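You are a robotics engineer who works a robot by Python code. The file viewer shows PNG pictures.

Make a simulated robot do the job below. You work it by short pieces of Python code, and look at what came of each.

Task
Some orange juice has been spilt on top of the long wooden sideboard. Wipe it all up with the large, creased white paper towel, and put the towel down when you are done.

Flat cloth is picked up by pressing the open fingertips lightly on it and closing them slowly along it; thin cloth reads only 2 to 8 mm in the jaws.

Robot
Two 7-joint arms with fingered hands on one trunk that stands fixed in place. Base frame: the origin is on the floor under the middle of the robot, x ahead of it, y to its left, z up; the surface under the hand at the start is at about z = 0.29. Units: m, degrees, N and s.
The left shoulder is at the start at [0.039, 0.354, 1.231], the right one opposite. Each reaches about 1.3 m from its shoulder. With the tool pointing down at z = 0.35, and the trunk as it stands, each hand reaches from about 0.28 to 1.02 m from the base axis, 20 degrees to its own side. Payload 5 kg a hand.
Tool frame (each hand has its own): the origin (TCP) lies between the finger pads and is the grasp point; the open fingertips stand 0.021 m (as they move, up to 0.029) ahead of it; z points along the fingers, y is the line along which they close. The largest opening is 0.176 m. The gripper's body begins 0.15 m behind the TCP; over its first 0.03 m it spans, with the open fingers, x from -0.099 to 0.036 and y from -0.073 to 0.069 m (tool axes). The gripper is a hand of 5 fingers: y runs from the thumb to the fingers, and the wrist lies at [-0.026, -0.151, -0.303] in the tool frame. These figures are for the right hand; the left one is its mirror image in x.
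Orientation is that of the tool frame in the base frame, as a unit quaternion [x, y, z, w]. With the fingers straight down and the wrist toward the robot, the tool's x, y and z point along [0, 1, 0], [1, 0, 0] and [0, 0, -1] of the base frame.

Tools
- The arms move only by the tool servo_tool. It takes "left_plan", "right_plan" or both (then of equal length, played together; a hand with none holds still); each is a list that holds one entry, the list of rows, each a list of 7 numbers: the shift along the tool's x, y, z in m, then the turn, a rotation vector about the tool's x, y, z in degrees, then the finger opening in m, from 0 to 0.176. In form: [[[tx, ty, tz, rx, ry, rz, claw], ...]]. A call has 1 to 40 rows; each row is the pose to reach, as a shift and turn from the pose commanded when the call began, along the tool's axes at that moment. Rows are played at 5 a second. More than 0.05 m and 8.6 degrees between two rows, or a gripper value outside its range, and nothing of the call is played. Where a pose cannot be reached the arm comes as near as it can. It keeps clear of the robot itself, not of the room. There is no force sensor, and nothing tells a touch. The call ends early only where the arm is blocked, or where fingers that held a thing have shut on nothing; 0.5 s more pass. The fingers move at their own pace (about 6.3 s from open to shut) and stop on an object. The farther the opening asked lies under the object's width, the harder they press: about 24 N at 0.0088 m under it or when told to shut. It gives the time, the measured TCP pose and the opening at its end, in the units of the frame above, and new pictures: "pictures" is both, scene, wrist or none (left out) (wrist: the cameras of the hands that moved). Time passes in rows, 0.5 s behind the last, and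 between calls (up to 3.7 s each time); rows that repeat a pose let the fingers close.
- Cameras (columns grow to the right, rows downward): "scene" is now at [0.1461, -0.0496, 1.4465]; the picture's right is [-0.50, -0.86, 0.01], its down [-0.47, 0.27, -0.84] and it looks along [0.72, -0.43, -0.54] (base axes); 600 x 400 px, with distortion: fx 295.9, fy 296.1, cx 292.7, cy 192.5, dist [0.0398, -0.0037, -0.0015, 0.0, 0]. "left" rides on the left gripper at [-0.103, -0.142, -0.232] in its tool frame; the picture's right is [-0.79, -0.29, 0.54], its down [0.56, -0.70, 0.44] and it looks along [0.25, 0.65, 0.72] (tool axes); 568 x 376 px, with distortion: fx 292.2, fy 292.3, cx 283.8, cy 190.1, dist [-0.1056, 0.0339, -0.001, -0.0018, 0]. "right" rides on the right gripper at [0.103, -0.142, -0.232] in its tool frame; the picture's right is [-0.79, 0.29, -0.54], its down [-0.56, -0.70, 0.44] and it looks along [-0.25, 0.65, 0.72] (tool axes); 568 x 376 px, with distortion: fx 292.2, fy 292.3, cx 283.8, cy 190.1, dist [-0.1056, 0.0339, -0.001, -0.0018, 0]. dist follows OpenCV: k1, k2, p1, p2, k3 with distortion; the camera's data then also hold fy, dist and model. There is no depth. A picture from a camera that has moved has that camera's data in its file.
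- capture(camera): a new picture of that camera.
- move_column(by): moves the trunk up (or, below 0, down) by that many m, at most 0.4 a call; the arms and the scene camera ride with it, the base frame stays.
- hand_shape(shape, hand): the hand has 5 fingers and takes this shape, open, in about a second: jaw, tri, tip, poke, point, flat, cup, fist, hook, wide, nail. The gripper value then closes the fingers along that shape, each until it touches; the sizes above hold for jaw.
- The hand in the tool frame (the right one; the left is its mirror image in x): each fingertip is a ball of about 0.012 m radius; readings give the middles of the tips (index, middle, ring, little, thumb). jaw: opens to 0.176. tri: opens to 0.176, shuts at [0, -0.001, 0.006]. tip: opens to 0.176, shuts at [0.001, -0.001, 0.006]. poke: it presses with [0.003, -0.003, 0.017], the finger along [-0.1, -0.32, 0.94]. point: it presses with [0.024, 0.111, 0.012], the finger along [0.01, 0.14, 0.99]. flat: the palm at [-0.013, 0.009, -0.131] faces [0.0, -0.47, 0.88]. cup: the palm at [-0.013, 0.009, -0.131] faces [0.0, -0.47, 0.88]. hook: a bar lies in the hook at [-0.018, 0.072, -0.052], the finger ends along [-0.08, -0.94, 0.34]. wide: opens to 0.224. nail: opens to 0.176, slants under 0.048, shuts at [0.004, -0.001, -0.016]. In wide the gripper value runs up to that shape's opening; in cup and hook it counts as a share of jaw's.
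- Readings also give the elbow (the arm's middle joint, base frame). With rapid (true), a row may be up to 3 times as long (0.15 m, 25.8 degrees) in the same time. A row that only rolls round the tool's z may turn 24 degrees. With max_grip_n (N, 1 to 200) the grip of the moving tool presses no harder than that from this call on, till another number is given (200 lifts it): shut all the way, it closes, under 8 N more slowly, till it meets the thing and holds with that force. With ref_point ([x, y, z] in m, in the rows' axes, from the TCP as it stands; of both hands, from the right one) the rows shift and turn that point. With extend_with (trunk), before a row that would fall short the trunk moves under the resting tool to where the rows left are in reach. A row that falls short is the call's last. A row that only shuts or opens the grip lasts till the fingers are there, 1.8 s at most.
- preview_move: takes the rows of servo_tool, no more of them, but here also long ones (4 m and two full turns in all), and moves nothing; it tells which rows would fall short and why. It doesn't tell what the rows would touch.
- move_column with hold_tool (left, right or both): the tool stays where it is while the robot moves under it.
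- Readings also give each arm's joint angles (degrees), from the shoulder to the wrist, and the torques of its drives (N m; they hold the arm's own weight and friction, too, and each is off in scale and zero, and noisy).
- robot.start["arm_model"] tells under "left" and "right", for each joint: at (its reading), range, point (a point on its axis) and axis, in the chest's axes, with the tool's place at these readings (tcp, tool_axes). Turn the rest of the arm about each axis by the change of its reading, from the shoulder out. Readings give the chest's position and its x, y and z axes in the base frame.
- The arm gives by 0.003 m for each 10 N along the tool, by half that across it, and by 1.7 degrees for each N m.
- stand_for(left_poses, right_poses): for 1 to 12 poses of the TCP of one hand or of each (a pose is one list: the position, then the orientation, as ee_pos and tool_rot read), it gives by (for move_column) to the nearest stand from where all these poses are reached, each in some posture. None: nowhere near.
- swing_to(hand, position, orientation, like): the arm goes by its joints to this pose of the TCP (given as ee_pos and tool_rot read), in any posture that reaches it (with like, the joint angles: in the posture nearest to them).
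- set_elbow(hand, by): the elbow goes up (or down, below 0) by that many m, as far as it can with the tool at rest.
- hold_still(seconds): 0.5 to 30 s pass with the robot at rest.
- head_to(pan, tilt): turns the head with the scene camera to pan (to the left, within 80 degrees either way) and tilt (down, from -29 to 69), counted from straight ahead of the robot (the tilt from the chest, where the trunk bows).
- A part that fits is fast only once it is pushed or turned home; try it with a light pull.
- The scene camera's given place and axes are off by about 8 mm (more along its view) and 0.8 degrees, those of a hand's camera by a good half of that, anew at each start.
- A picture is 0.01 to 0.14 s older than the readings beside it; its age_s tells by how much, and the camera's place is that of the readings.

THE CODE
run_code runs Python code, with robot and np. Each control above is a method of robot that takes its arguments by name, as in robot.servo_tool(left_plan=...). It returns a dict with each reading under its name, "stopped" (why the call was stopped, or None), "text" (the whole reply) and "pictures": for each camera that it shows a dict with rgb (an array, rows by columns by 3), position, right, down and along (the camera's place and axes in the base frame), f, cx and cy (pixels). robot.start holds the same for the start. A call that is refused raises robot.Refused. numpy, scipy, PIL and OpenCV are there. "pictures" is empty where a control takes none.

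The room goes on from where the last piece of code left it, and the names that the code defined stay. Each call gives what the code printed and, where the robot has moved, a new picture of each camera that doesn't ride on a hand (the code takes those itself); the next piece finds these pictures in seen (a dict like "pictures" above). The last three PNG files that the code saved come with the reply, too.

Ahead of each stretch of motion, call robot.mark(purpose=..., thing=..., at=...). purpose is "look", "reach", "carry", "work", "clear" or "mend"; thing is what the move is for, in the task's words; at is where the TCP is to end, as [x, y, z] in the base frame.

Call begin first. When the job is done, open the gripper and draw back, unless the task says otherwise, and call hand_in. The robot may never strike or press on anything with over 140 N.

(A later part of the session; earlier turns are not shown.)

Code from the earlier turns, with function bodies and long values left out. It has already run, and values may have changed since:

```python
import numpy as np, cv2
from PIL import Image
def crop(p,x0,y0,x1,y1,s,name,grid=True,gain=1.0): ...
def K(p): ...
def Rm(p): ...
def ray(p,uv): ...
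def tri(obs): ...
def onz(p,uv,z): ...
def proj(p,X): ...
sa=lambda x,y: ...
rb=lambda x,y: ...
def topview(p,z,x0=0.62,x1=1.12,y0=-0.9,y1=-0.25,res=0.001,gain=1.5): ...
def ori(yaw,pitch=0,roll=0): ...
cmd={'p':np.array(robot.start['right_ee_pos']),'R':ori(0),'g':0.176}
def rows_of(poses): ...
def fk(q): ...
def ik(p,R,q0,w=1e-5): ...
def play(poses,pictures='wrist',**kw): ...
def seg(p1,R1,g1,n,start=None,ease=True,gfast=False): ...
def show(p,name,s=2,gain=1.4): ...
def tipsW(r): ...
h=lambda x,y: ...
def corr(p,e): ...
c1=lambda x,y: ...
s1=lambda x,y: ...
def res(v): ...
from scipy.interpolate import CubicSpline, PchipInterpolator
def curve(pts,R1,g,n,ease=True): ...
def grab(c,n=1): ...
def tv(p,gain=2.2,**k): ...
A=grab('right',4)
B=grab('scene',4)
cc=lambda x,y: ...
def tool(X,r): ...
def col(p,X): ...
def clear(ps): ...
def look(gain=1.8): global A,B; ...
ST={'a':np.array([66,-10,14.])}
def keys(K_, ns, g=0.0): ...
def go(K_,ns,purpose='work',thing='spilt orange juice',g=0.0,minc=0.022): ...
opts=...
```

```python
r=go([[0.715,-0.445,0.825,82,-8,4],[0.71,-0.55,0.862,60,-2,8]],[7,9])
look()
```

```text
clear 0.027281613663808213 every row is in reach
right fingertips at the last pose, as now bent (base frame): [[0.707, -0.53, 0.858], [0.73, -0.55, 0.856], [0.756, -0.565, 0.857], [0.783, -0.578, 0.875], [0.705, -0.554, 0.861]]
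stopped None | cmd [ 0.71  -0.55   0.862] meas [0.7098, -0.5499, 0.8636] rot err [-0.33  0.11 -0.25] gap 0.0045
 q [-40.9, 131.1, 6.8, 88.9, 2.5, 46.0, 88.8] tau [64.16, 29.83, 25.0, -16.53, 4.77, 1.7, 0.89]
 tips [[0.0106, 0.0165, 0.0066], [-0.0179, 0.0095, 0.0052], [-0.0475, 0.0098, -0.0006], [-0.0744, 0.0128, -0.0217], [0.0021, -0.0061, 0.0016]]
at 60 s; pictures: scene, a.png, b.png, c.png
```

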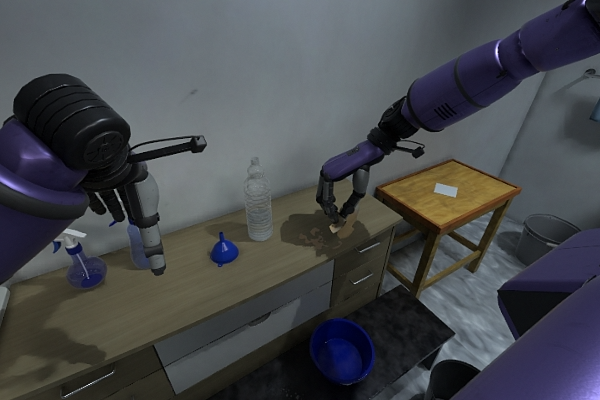

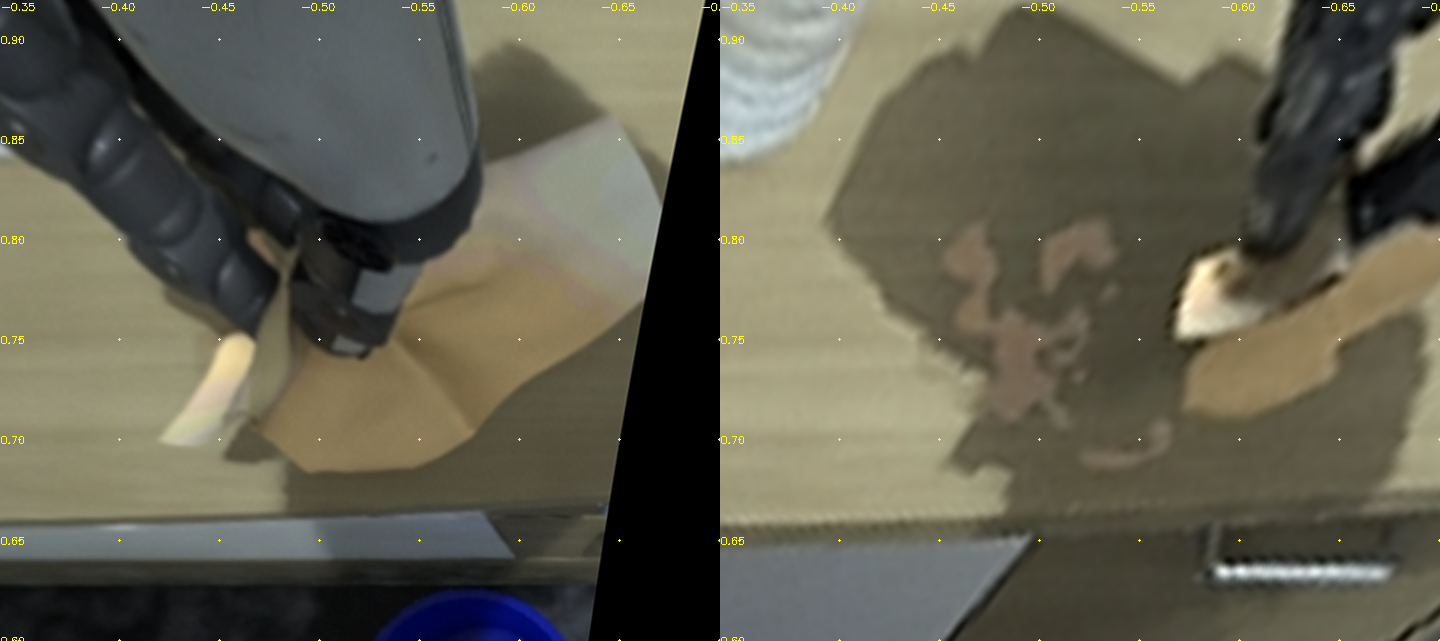

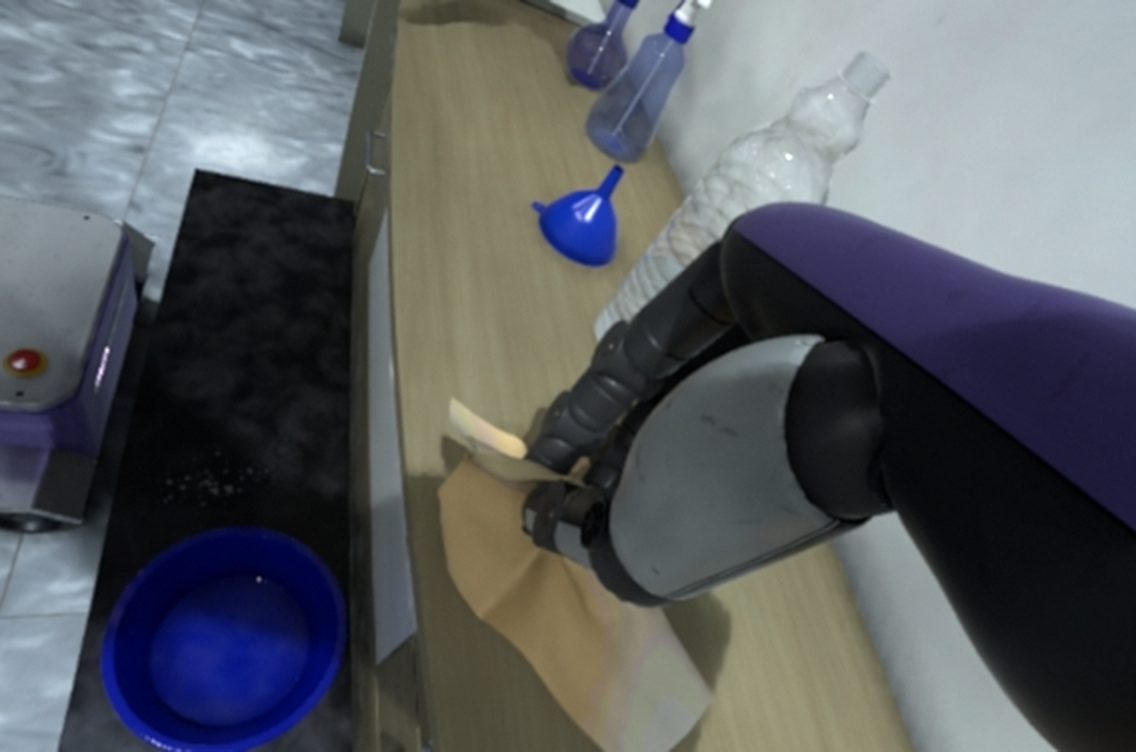

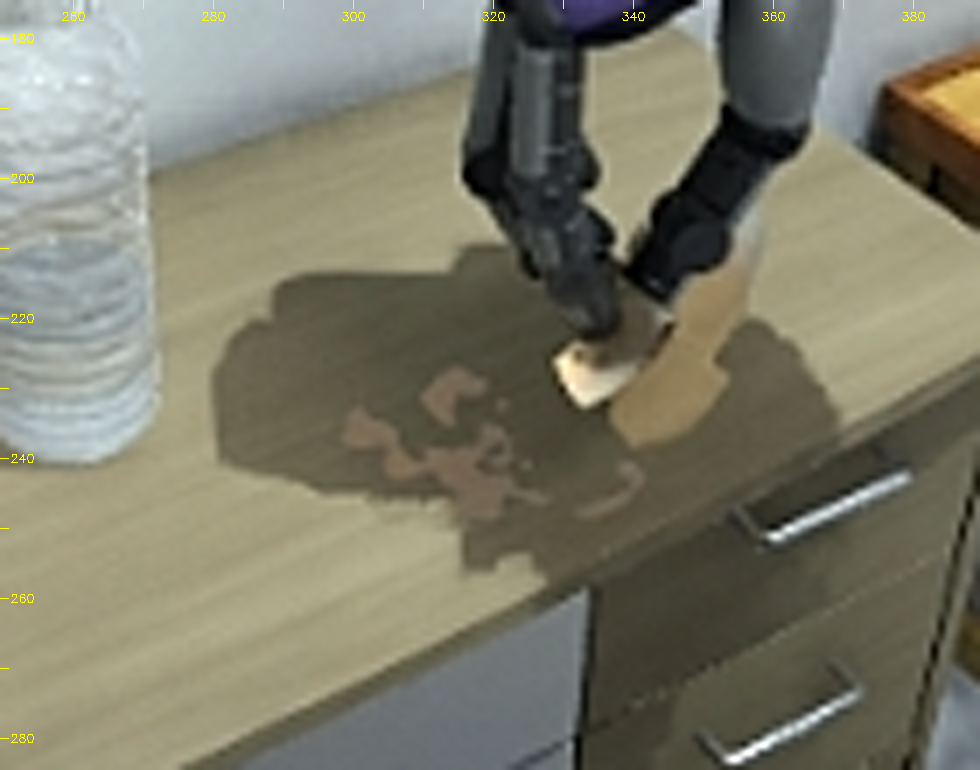

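```python
A0,B0=A,B
r=robot.hold_still(seconds=30)
look()
crop(A0,200,170,410,376,3,'d.png',gain=1.7);i0=np.array(Image.open('d.png'));crop(A,200,170,410,376,3,'d.png',gain=1.7)
Image.fromarray(np.hstack([i0,np.array(Image.open('d.png'))])).save('b.png')
import os;os.remove('d.png')
for b in (B0,B):print([col(b,x).round(0) for x in [(0.735,-0.488),(0.797,-0.518),(0.79,-0.465),(0.83,-0.47)]])
```

```text
[array([64., 56., 45.], dtype=float32), array([65., 57., 46.], dtype=float32), array([69., 61., 48.], dtype=float32), array([52., 50., 39.], dtype=float32)]
[array([64., 56., 45.], dtype=float32), array([66., 57., 46.], dtype=float32), array([69., 61., 48.], dtype=float32), array([52., 50., 39.], dtype=float32)]
at 90 s; pictures: scene, a.png, c.png, b.png
```

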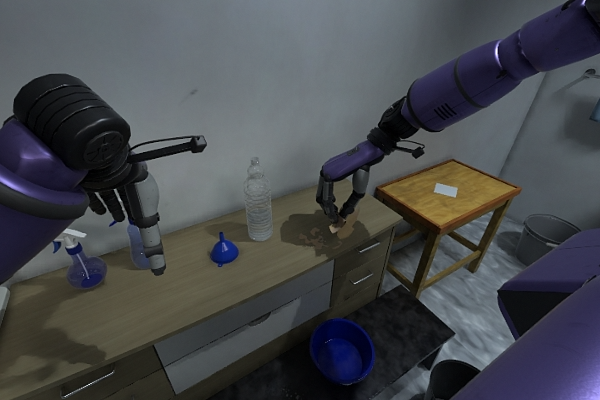

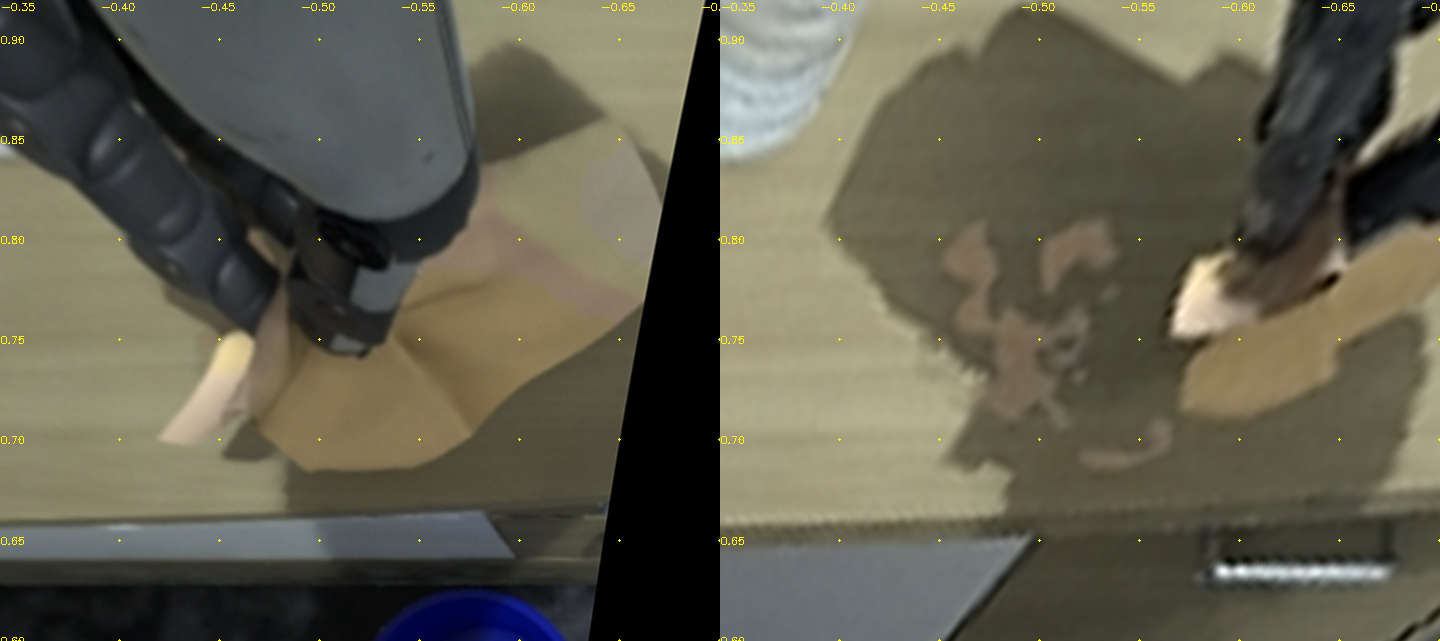

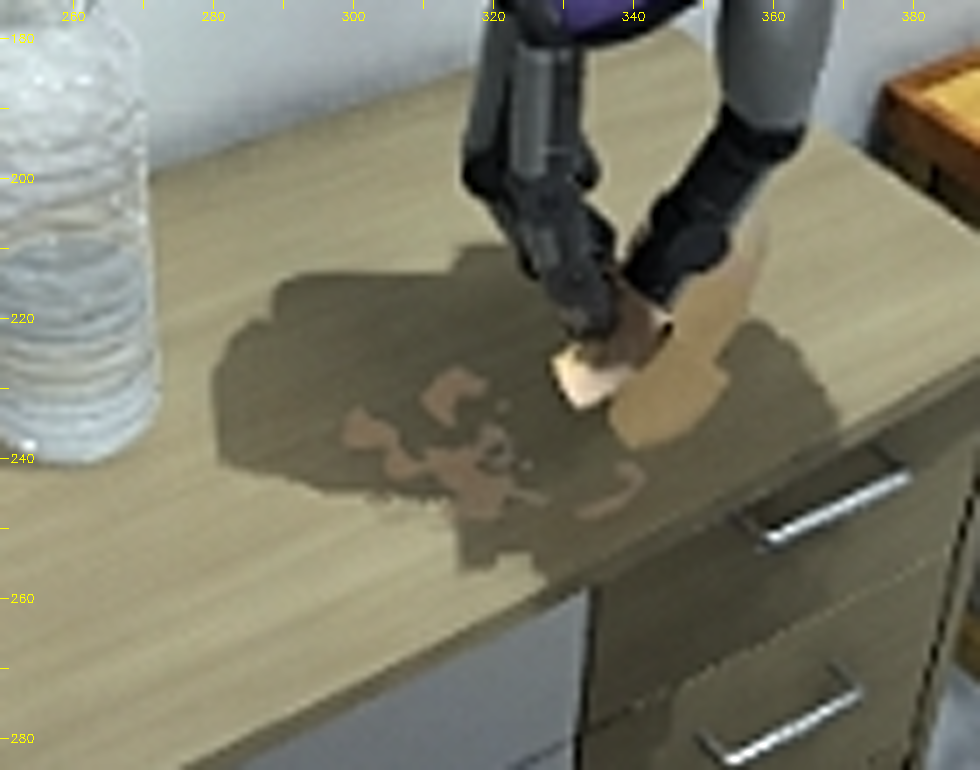

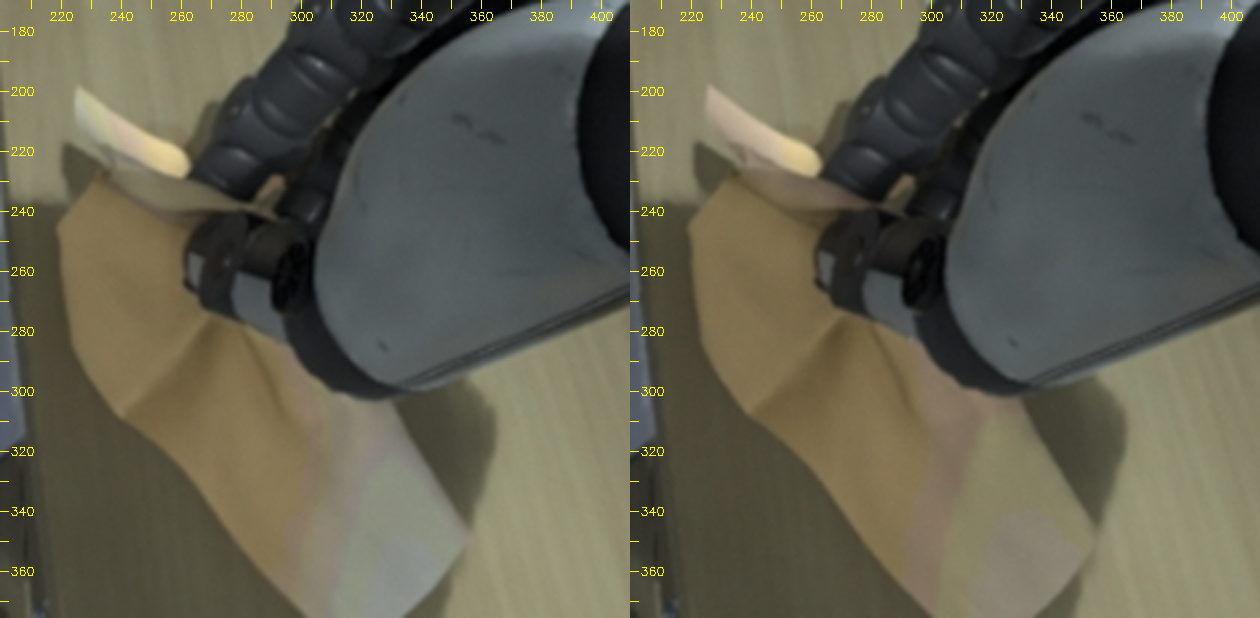

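```python
r=go([[0.697,-0.605,0.80,70,-3,4],[0.692,-0.592,0.767,72,-3,4],[0.692,-0.535,0.767,72,-3,4],[0.722,-0.495,0.767,70,-3,4],[0.738,-0.452,0.767,68,-3,4]],[6,4,11,10,9])
look()
```

```text
clear 0.037112553071339524 every row is in reach
right fingertips at the last pose, as now bent (base frame): [[0.733, -0.432, 0.762], [0.759, -0.449, 0.763], [0.785, -0.461, 0.765], [0.813, -0.469, 0.786], [0.733, -0.457, 0.766]]
stopped None | cmd [ 0.738 -0.452  0.767] meas [0.7359, -0.4512, 0.7706] rot err [-0.16  0.13 -0.31] gap 0.0036
 q [-55.1, 135.9, 17.3, 89.3, 5.4, 36.8, 79.5] tau [64.49, 19.1, 24.03, -13.3, 3.98, 1.36, 0.86]
 tips [[0.0103, 0.016, 0.0063], [-0.0179, 0.0095, 0.0052], [-0.0471, 0.009, 0.0002], [-0.0744, 0.0128, -0.0217], [0.0021, -0.0061, 0.0016]]
at 98 s; pictures: scene, a.png, b.png, c.png
```

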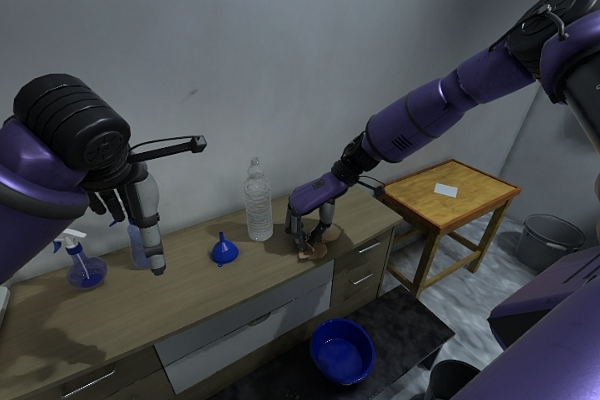

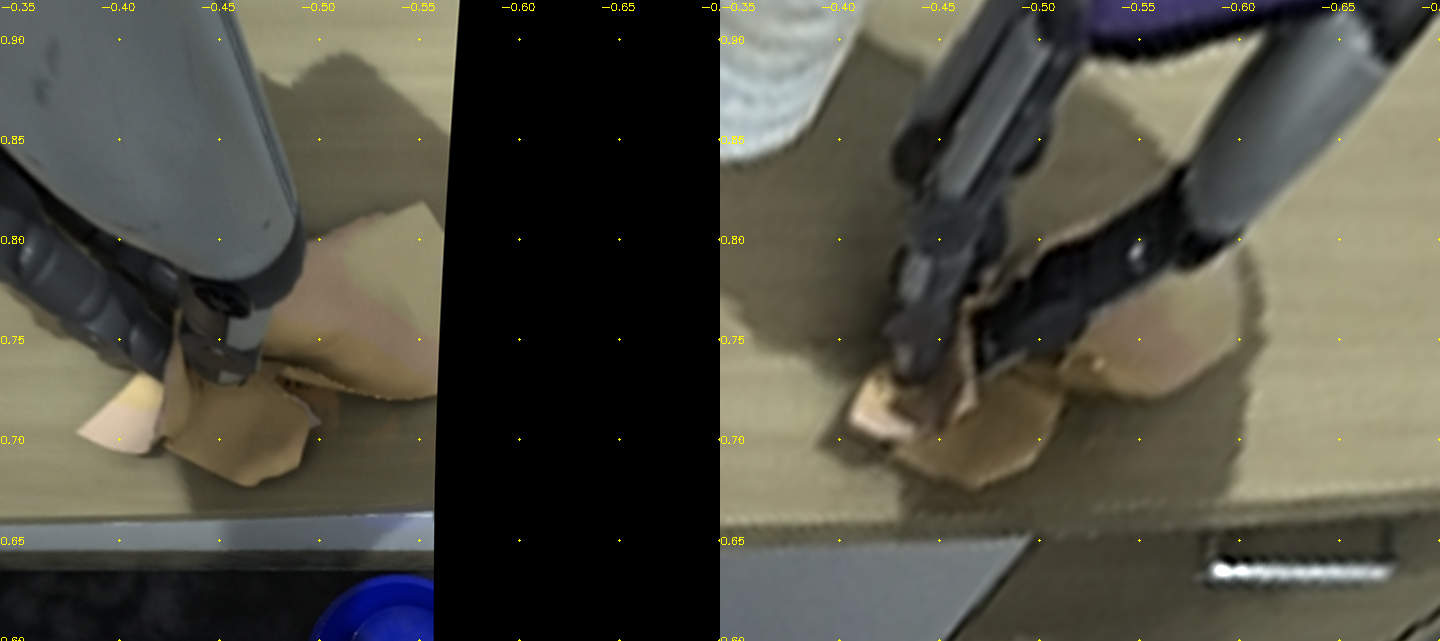

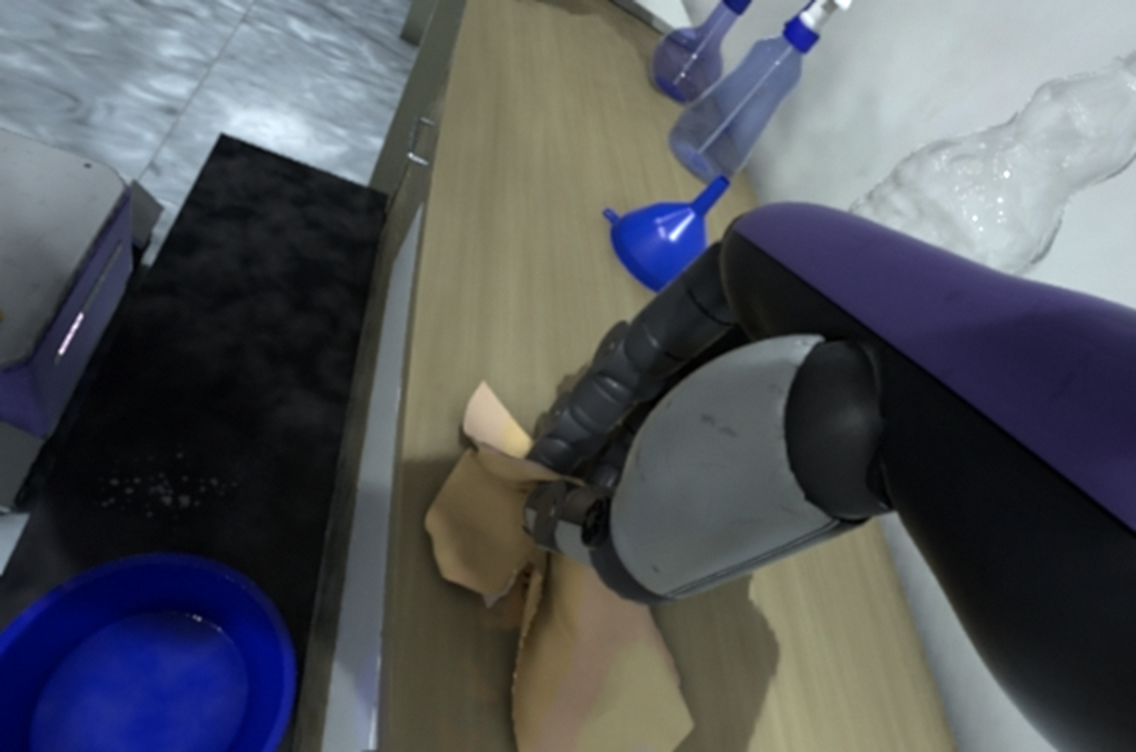

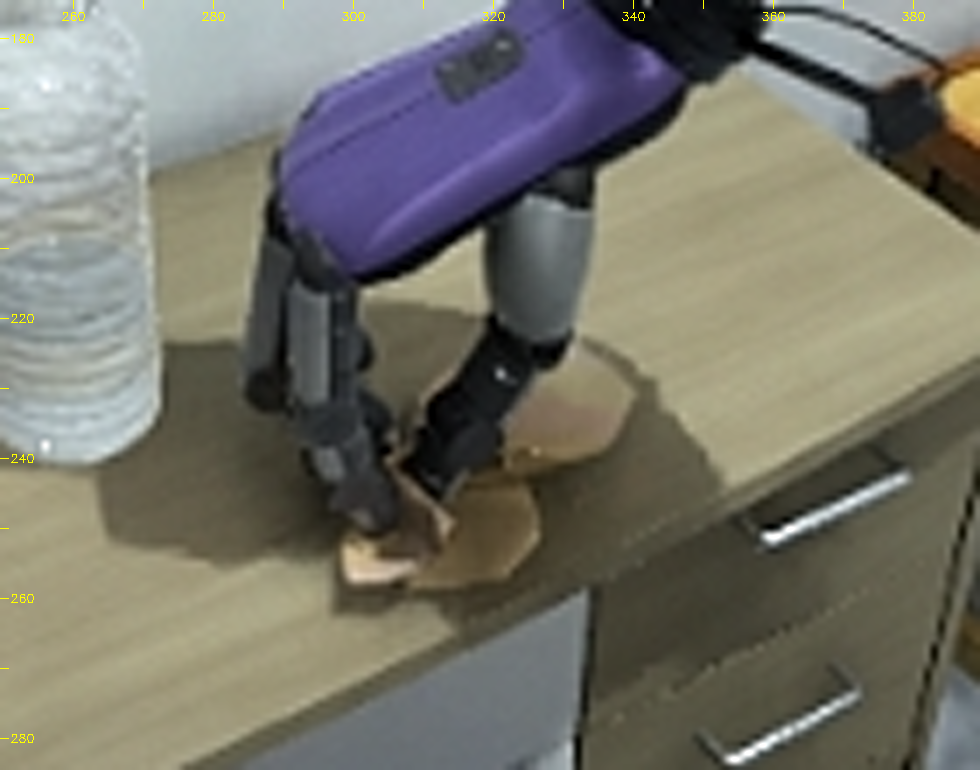

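```python
crop(A,200,230,360,376,7,'b.png',gain=2.0)
```

```text
at 98 s; pictures: b.png
```

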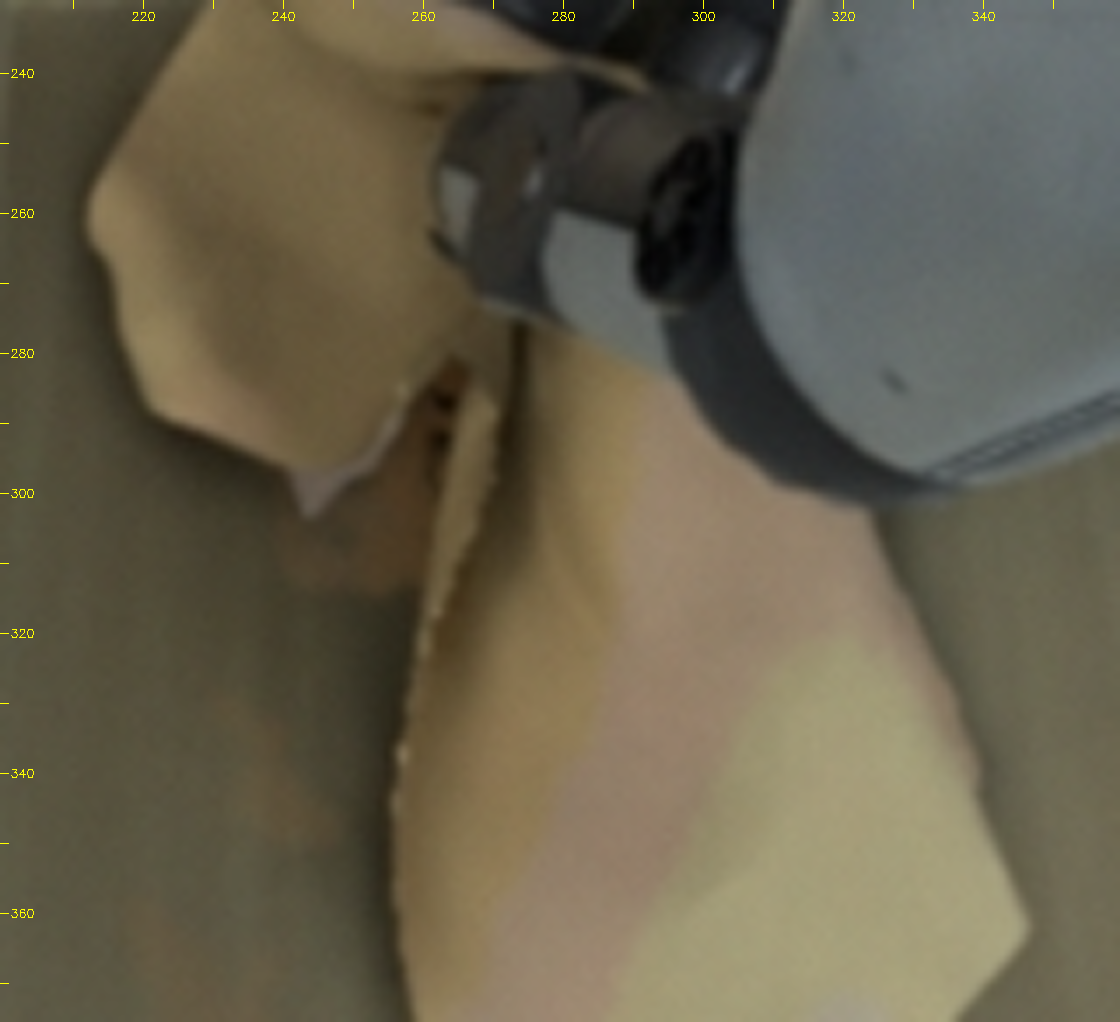

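```python
r=go([[0.742,-0.47,0.82,67,-3,4],[0.77,-0.58,0.85,66,-3,4]],[6,8])
look()
```

```text
clear 0.037795677225954255 every row is in reach
right fingertips at the last pose, as now bent (base frame): [[0.766, -0.56, 0.846], [0.791, -0.578, 0.845], [0.817, -0.591, 0.848], [0.844, -0.6, 0.868], [0.765, -0.585, 0.849]]
stopped None | cmd [ 0.77 -0.58  0.85] meas [0.769, -0.5801, 0.8503] rot err [-0.09  0.18 -0.33] gap 0.0033
 q [-50.5, 132.8, 13.4, 76.1, 3.3, 52.9, 81.5] tau [67.79, 25.03, 24.52, -19.58, 5.27, 1.65, 0.82]
 tips [[0.011, 0.0167, 0.008], [-0.0179, 0.0095, 0.0052], [-0.0471, 0.009, 0.0002], [-0.0744, 0.0128, -0.0217], [0.0021, -0.0061, 0.0016]]
at 101 s; pictures: scene, a.png, b.png, c.png
```

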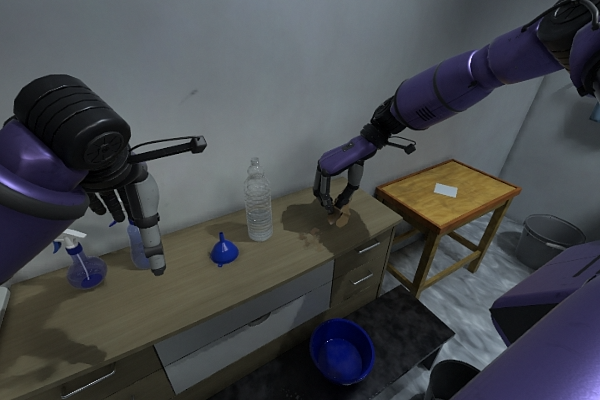

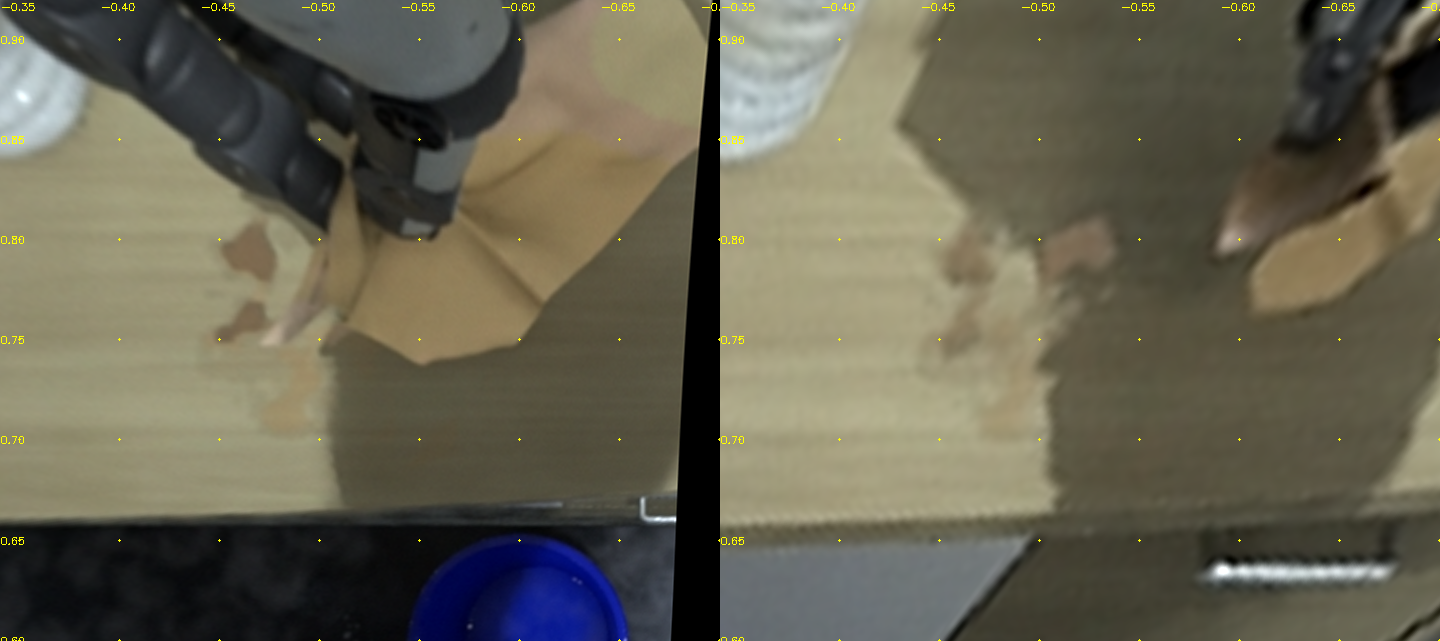

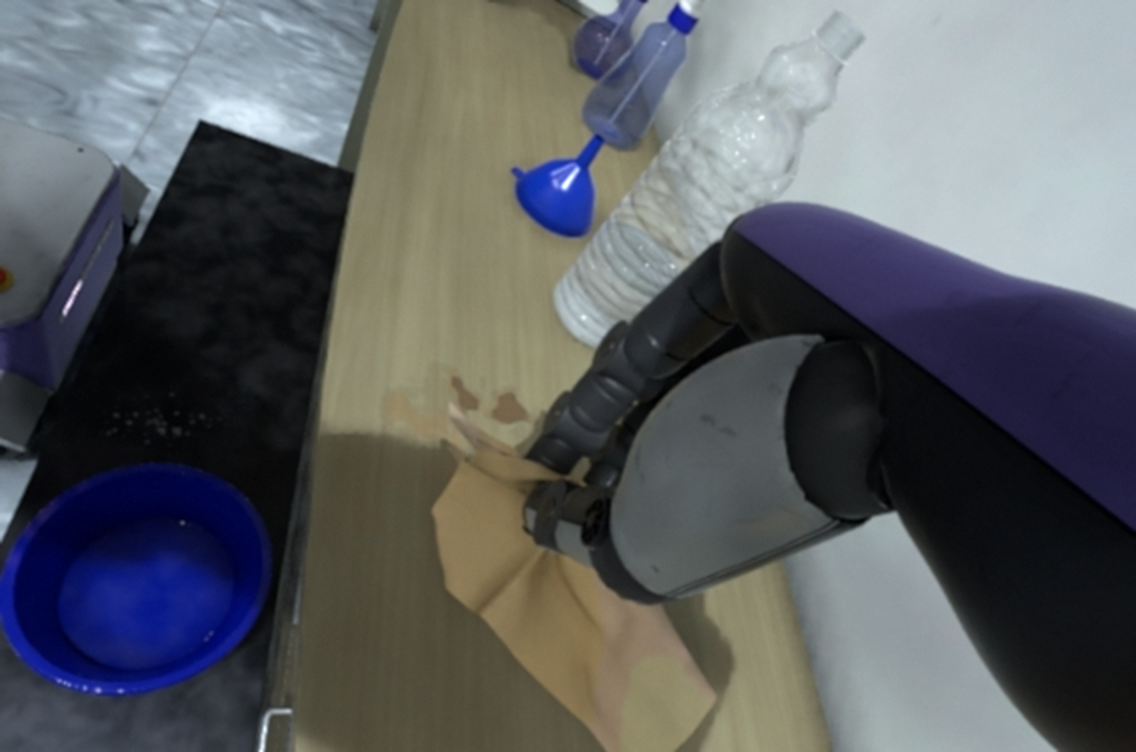

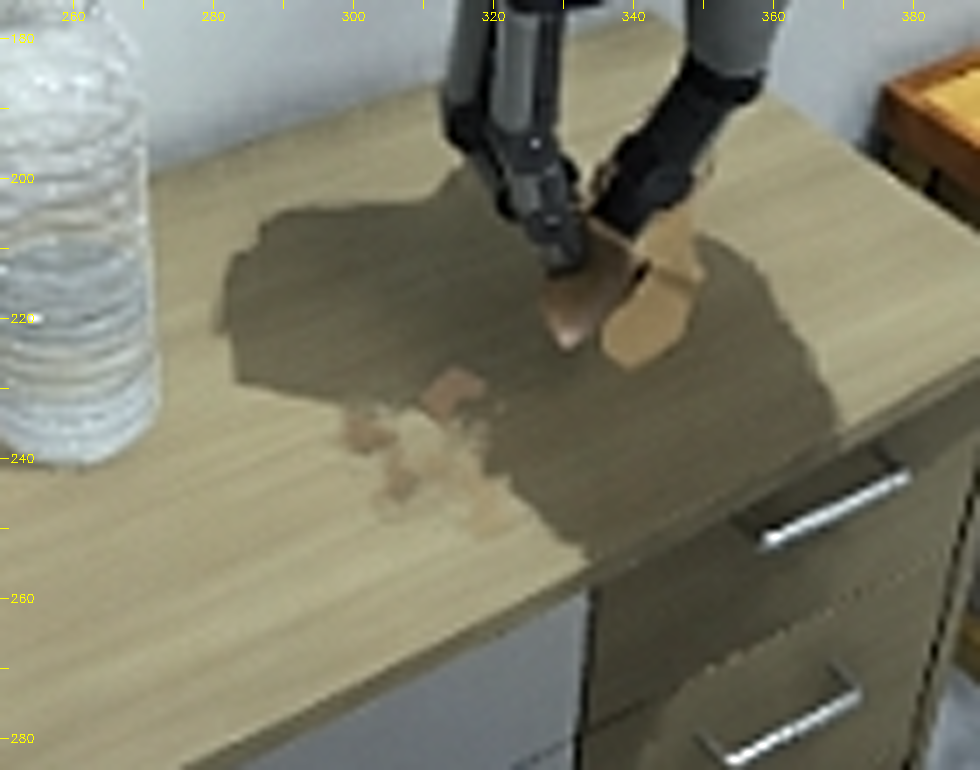

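```python
K_=[[0.788,-0.572,0.795,66,-4,3],[0.792,-0.556,0.7675,66,-4,3],[0.789,-0.510,0.7675,64,-4,3],[0.788,-0.474,0.7675,56,-6,3],[0.768,-0.457,0.7675,56,-6,3]]
K2=[[0.742,-0.447,0.7675,58,-5,3],[0.715,-0.42,0.7675,62,-4,3]]
ps=keys(K_+K2,[5,4,14,12,9,10,10]);print(clear(ps))
assert clear(ps)>0.022
t=robot.preview_move(right_plan=[rows_of(ps[::2])])['text'];print(t);assert t.startswith('every')
robot.mark(purpose='work',thing='spilt orange juice',at=list(map(float,ps[-1][0])))
r=play(ps[:36],pictures='none');r=play(ps[36:],pictures='none');ST['a']=np.array(K2[-1][3:],float)
look()
```

```text
0.03118195654599709
every row is in reach
right fingertips at the last pose, as now bent (base frame): [[0.713, -0.4, 0.763], [0.736, -0.42, 0.764], [0.762, -0.435, 0.767], [0.788, -0.446, 0.788], [0.71, -0.425, 0.767]]
stopped None | cmd [ 0.7874 -0.4717  0.7675] meas [0.7873, -0.4716, 0.7697] rot err [-0.45 -0.17 -0.19] gap 0.0033
 q [-56.9, 133.6, 19.1, 87.2, 11.3, 30.3, 81.1] tau [67.63, 17.91, 24.34, -13.95, 3.86, 1.34, 0.98]
 tips [[0.011, 0.0167, 0.008], [-0.0179, 0.0095, 0.0052], [-0.0471, 0.009, 0.0002], [-0.0744, 0.0128, -0.0217], [0.0021, -0.0061, 0.0016]]
stopped None | cmd [ 0.715  -0.42    0.7675] meas [0.7157, -0.4211, 0.7703] rot err [-0.4  -0.25  0.13] gap 0.0015
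 q [-51.8, 133.6, 16.4, 99.0, 7.4, 25.1, 81.0] tau [62.85, 20.4, 25.35, -9.36, 3.44, 1.74, 0.73]
 tips [[0.011, 0.0167, 0.008], [-0.0179, 0.0095, 0.0052], [-0.0479, 0.0083, 0.0002], [-0.0744, 0.0128, -0.0217], [0.0007, -0.005, 0.003]]
at 116 s; pictures: scene, a.png, b.png, c.png
```

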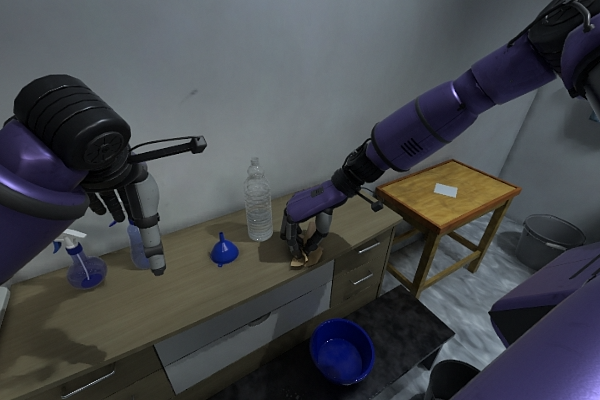

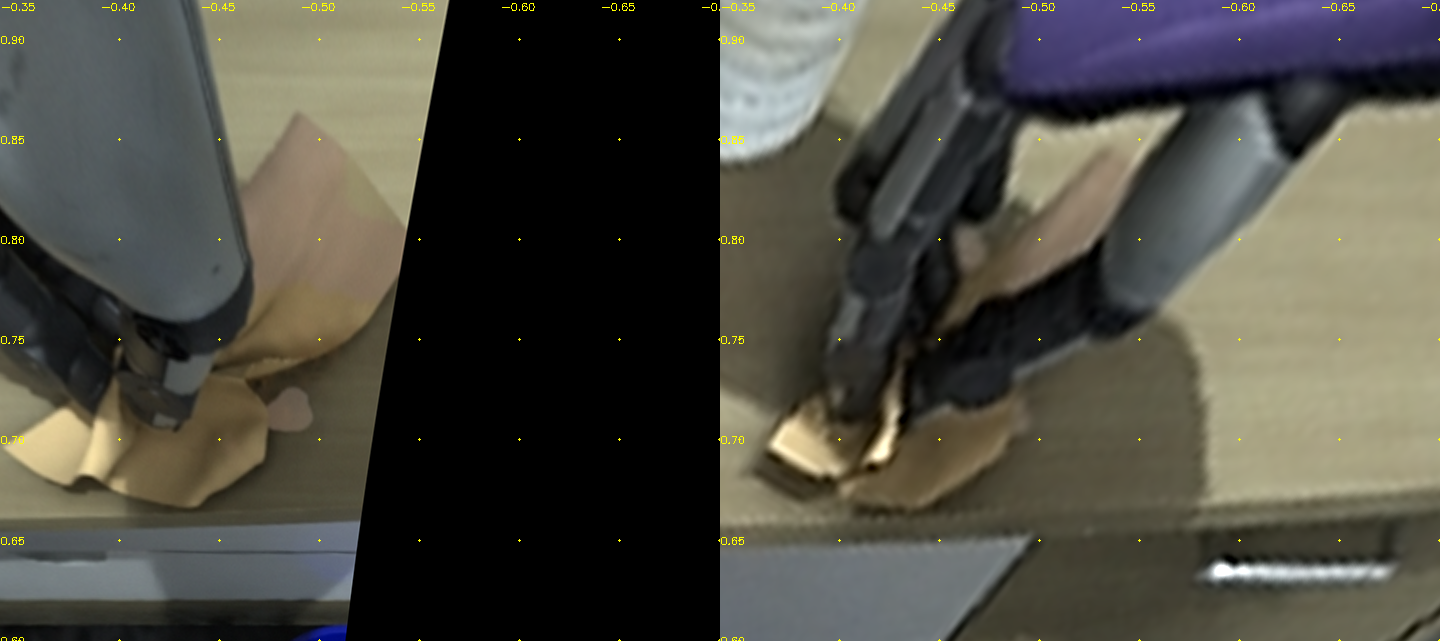

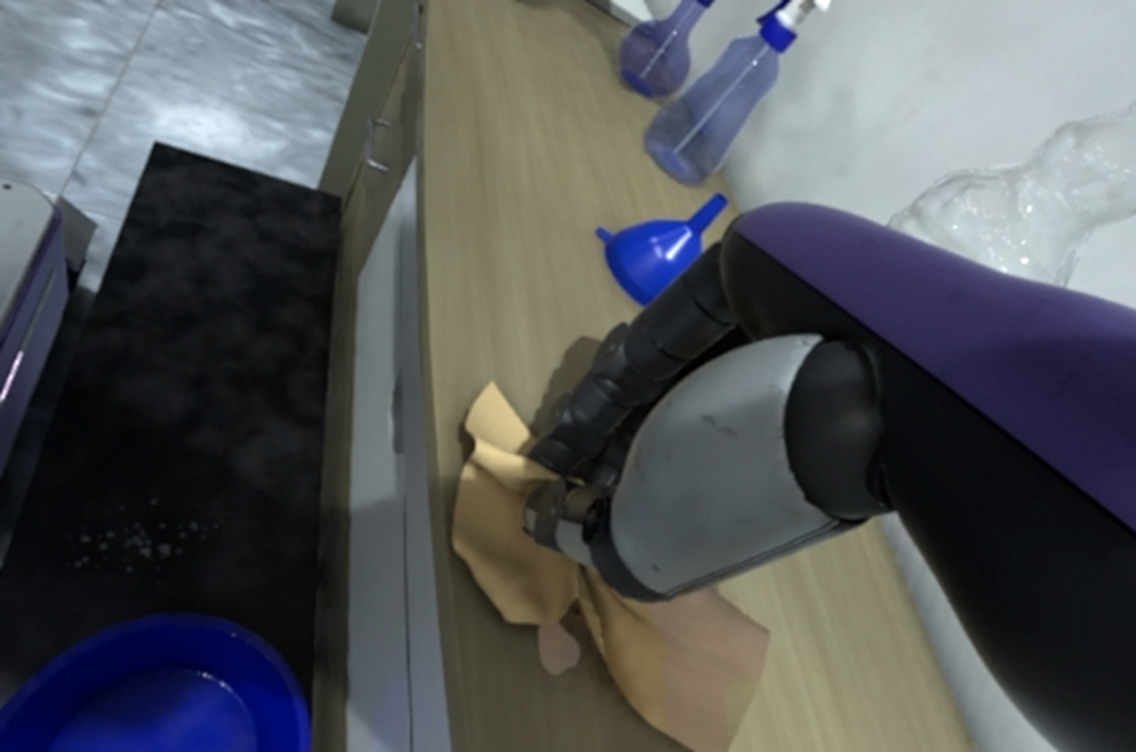

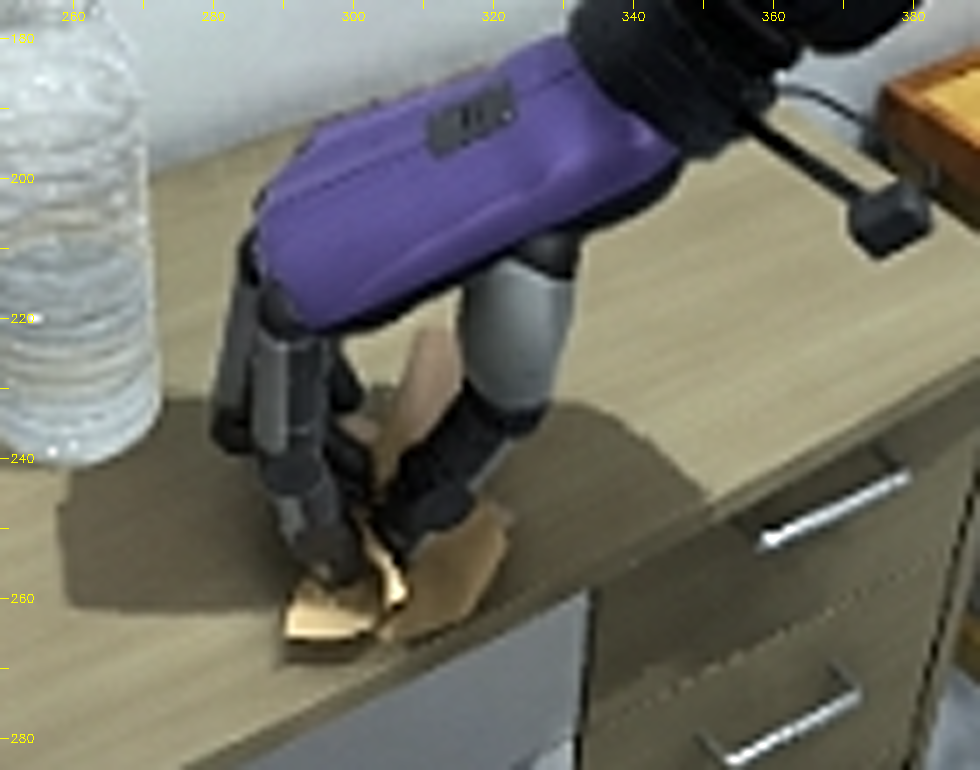

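```python
r=go([[0.725,-0.445,0.822,64,-3,4],[0.745,-0.575,0.85,66,-3,4]],[6,9])
look()
```

```text
clear 0.03137809031196391 every row is in reach
right fingertips at the last pose, as now bent (base frame): [[0.741, -0.555, 0.845], [0.766, -0.573, 0.845], [0.792, -0.587, 0.848], [0.819, -0.595, 0.868], [0.741, -0.58, 0.848]]
stopped None | cmd [ 0.745 -0.575  0.85 ] meas [0.744, -0.5742, 0.8509] rot err [-0.34  0.11 -0.23] gap 0.0015
 q [-46.7, 131.9, 10.0, 81.2, 4.2, 50.4, 80.2] tau [66.51, 27.17, 23.79, -18.9, 5.02, 1.38, 0.84]
 tips [[0.011, 0.0167, 0.008], [-0.0179, 0.0095, 0.0052], [-0.0479, 0.0083, 0.0002], [-0.0744, 0.0128, -0.0217], [0.0007, -0.005, 0.003]]
at 119 s; pictures: scene, a.png, b.png, c.png
```

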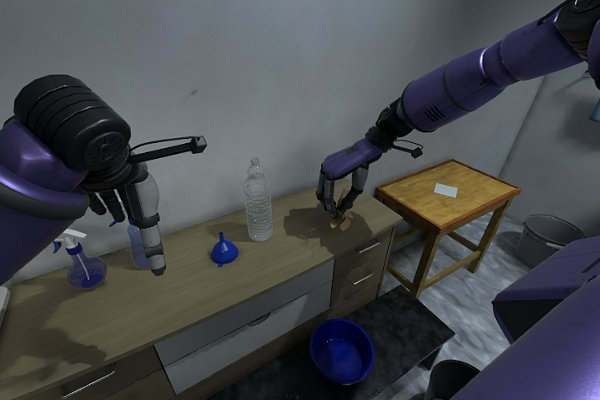

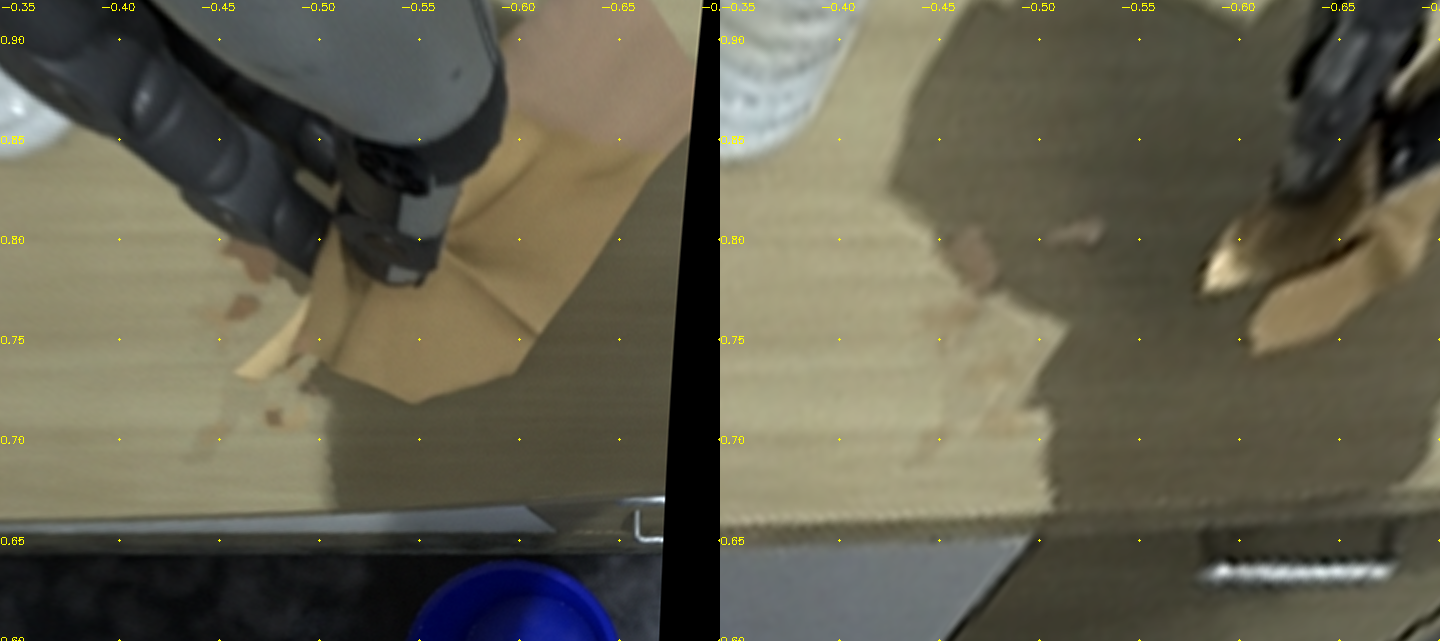

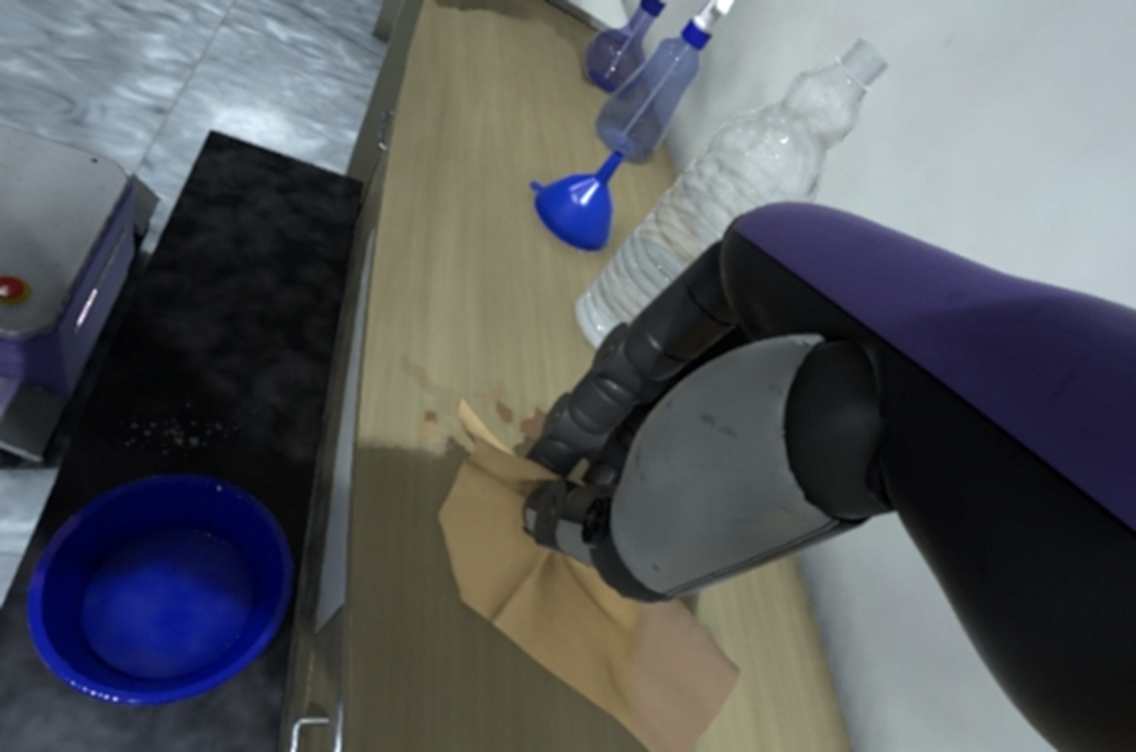

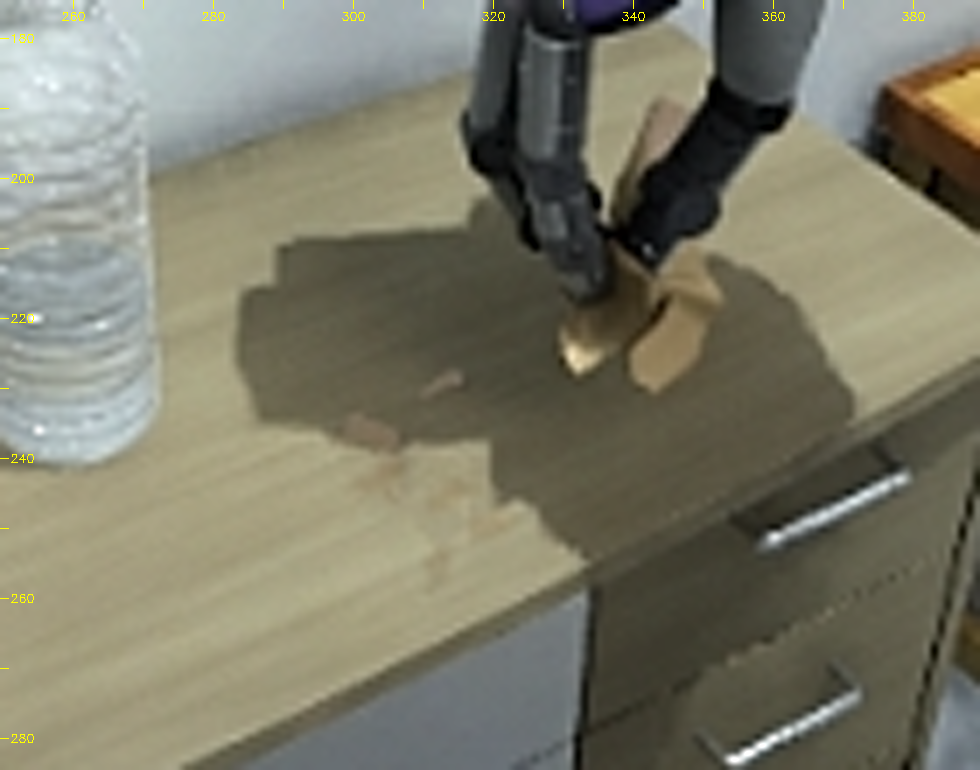

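```python
def go2(K_,ns,split,purpose='work',minc=0.022):
    ps=keys(K_,ns);c=clear(ps);print('clear',c)
    t=robot.preview_move(right_plan=[rows_of(ps[1::2])])['text'];print(t);assert t.startswith('every') and c>minc
    robot.mark(purpose=purpose,thing='spilt orange juice',at=list(map(float,ps[-1][0])))
    r=play(ps[:split],pictures='none');assert not r['stopped']
    r=play(ps[split:],pictures='none');ST['a']=np.array(K_[-1][3:],float);return r
r=go([[0.70,-0.49,0.845,15,-3,4],[0.695,-0.462,0.805,0,-4,3],[0.712,-0.46,0.7675,0,-5,3]],[11,5,6])
look()
```

```text
clear 0.08835984005009206 every row is in reach
right fingertips at the last pose, as now bent (base frame): [[0.729, -0.449, 0.763], [0.722, -0.479, 0.764], [0.72, -0.508, 0.767], [0.723, -0.536, 0.788], [0.706, -0.459, 0.765]]
stopped None | cmd [ 0.712  -0.46    0.7675] meas [0.711, -0.4599, 0.7702] rot err [ 0.22  0.5  -0.17] gap 0.0013
 q [-46.5, 129.8, 14.2, 121.8, 17.9, -33.1, 116.6] tau [58.26, 19.56, 26.02, -7.15, -2.3, -2.38, 0.75]
 tips [[0.011, 0.0167, 0.008], [-0.0179, 0.0095, 0.0052], [-0.0479, 0.0083, 0.0002], [-0.0744, 0.0128, -0.0217], [0.0025, -0.0054, 0.0025]]
at 124 s; pictures: scene, a.png, b.png, c.png
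```

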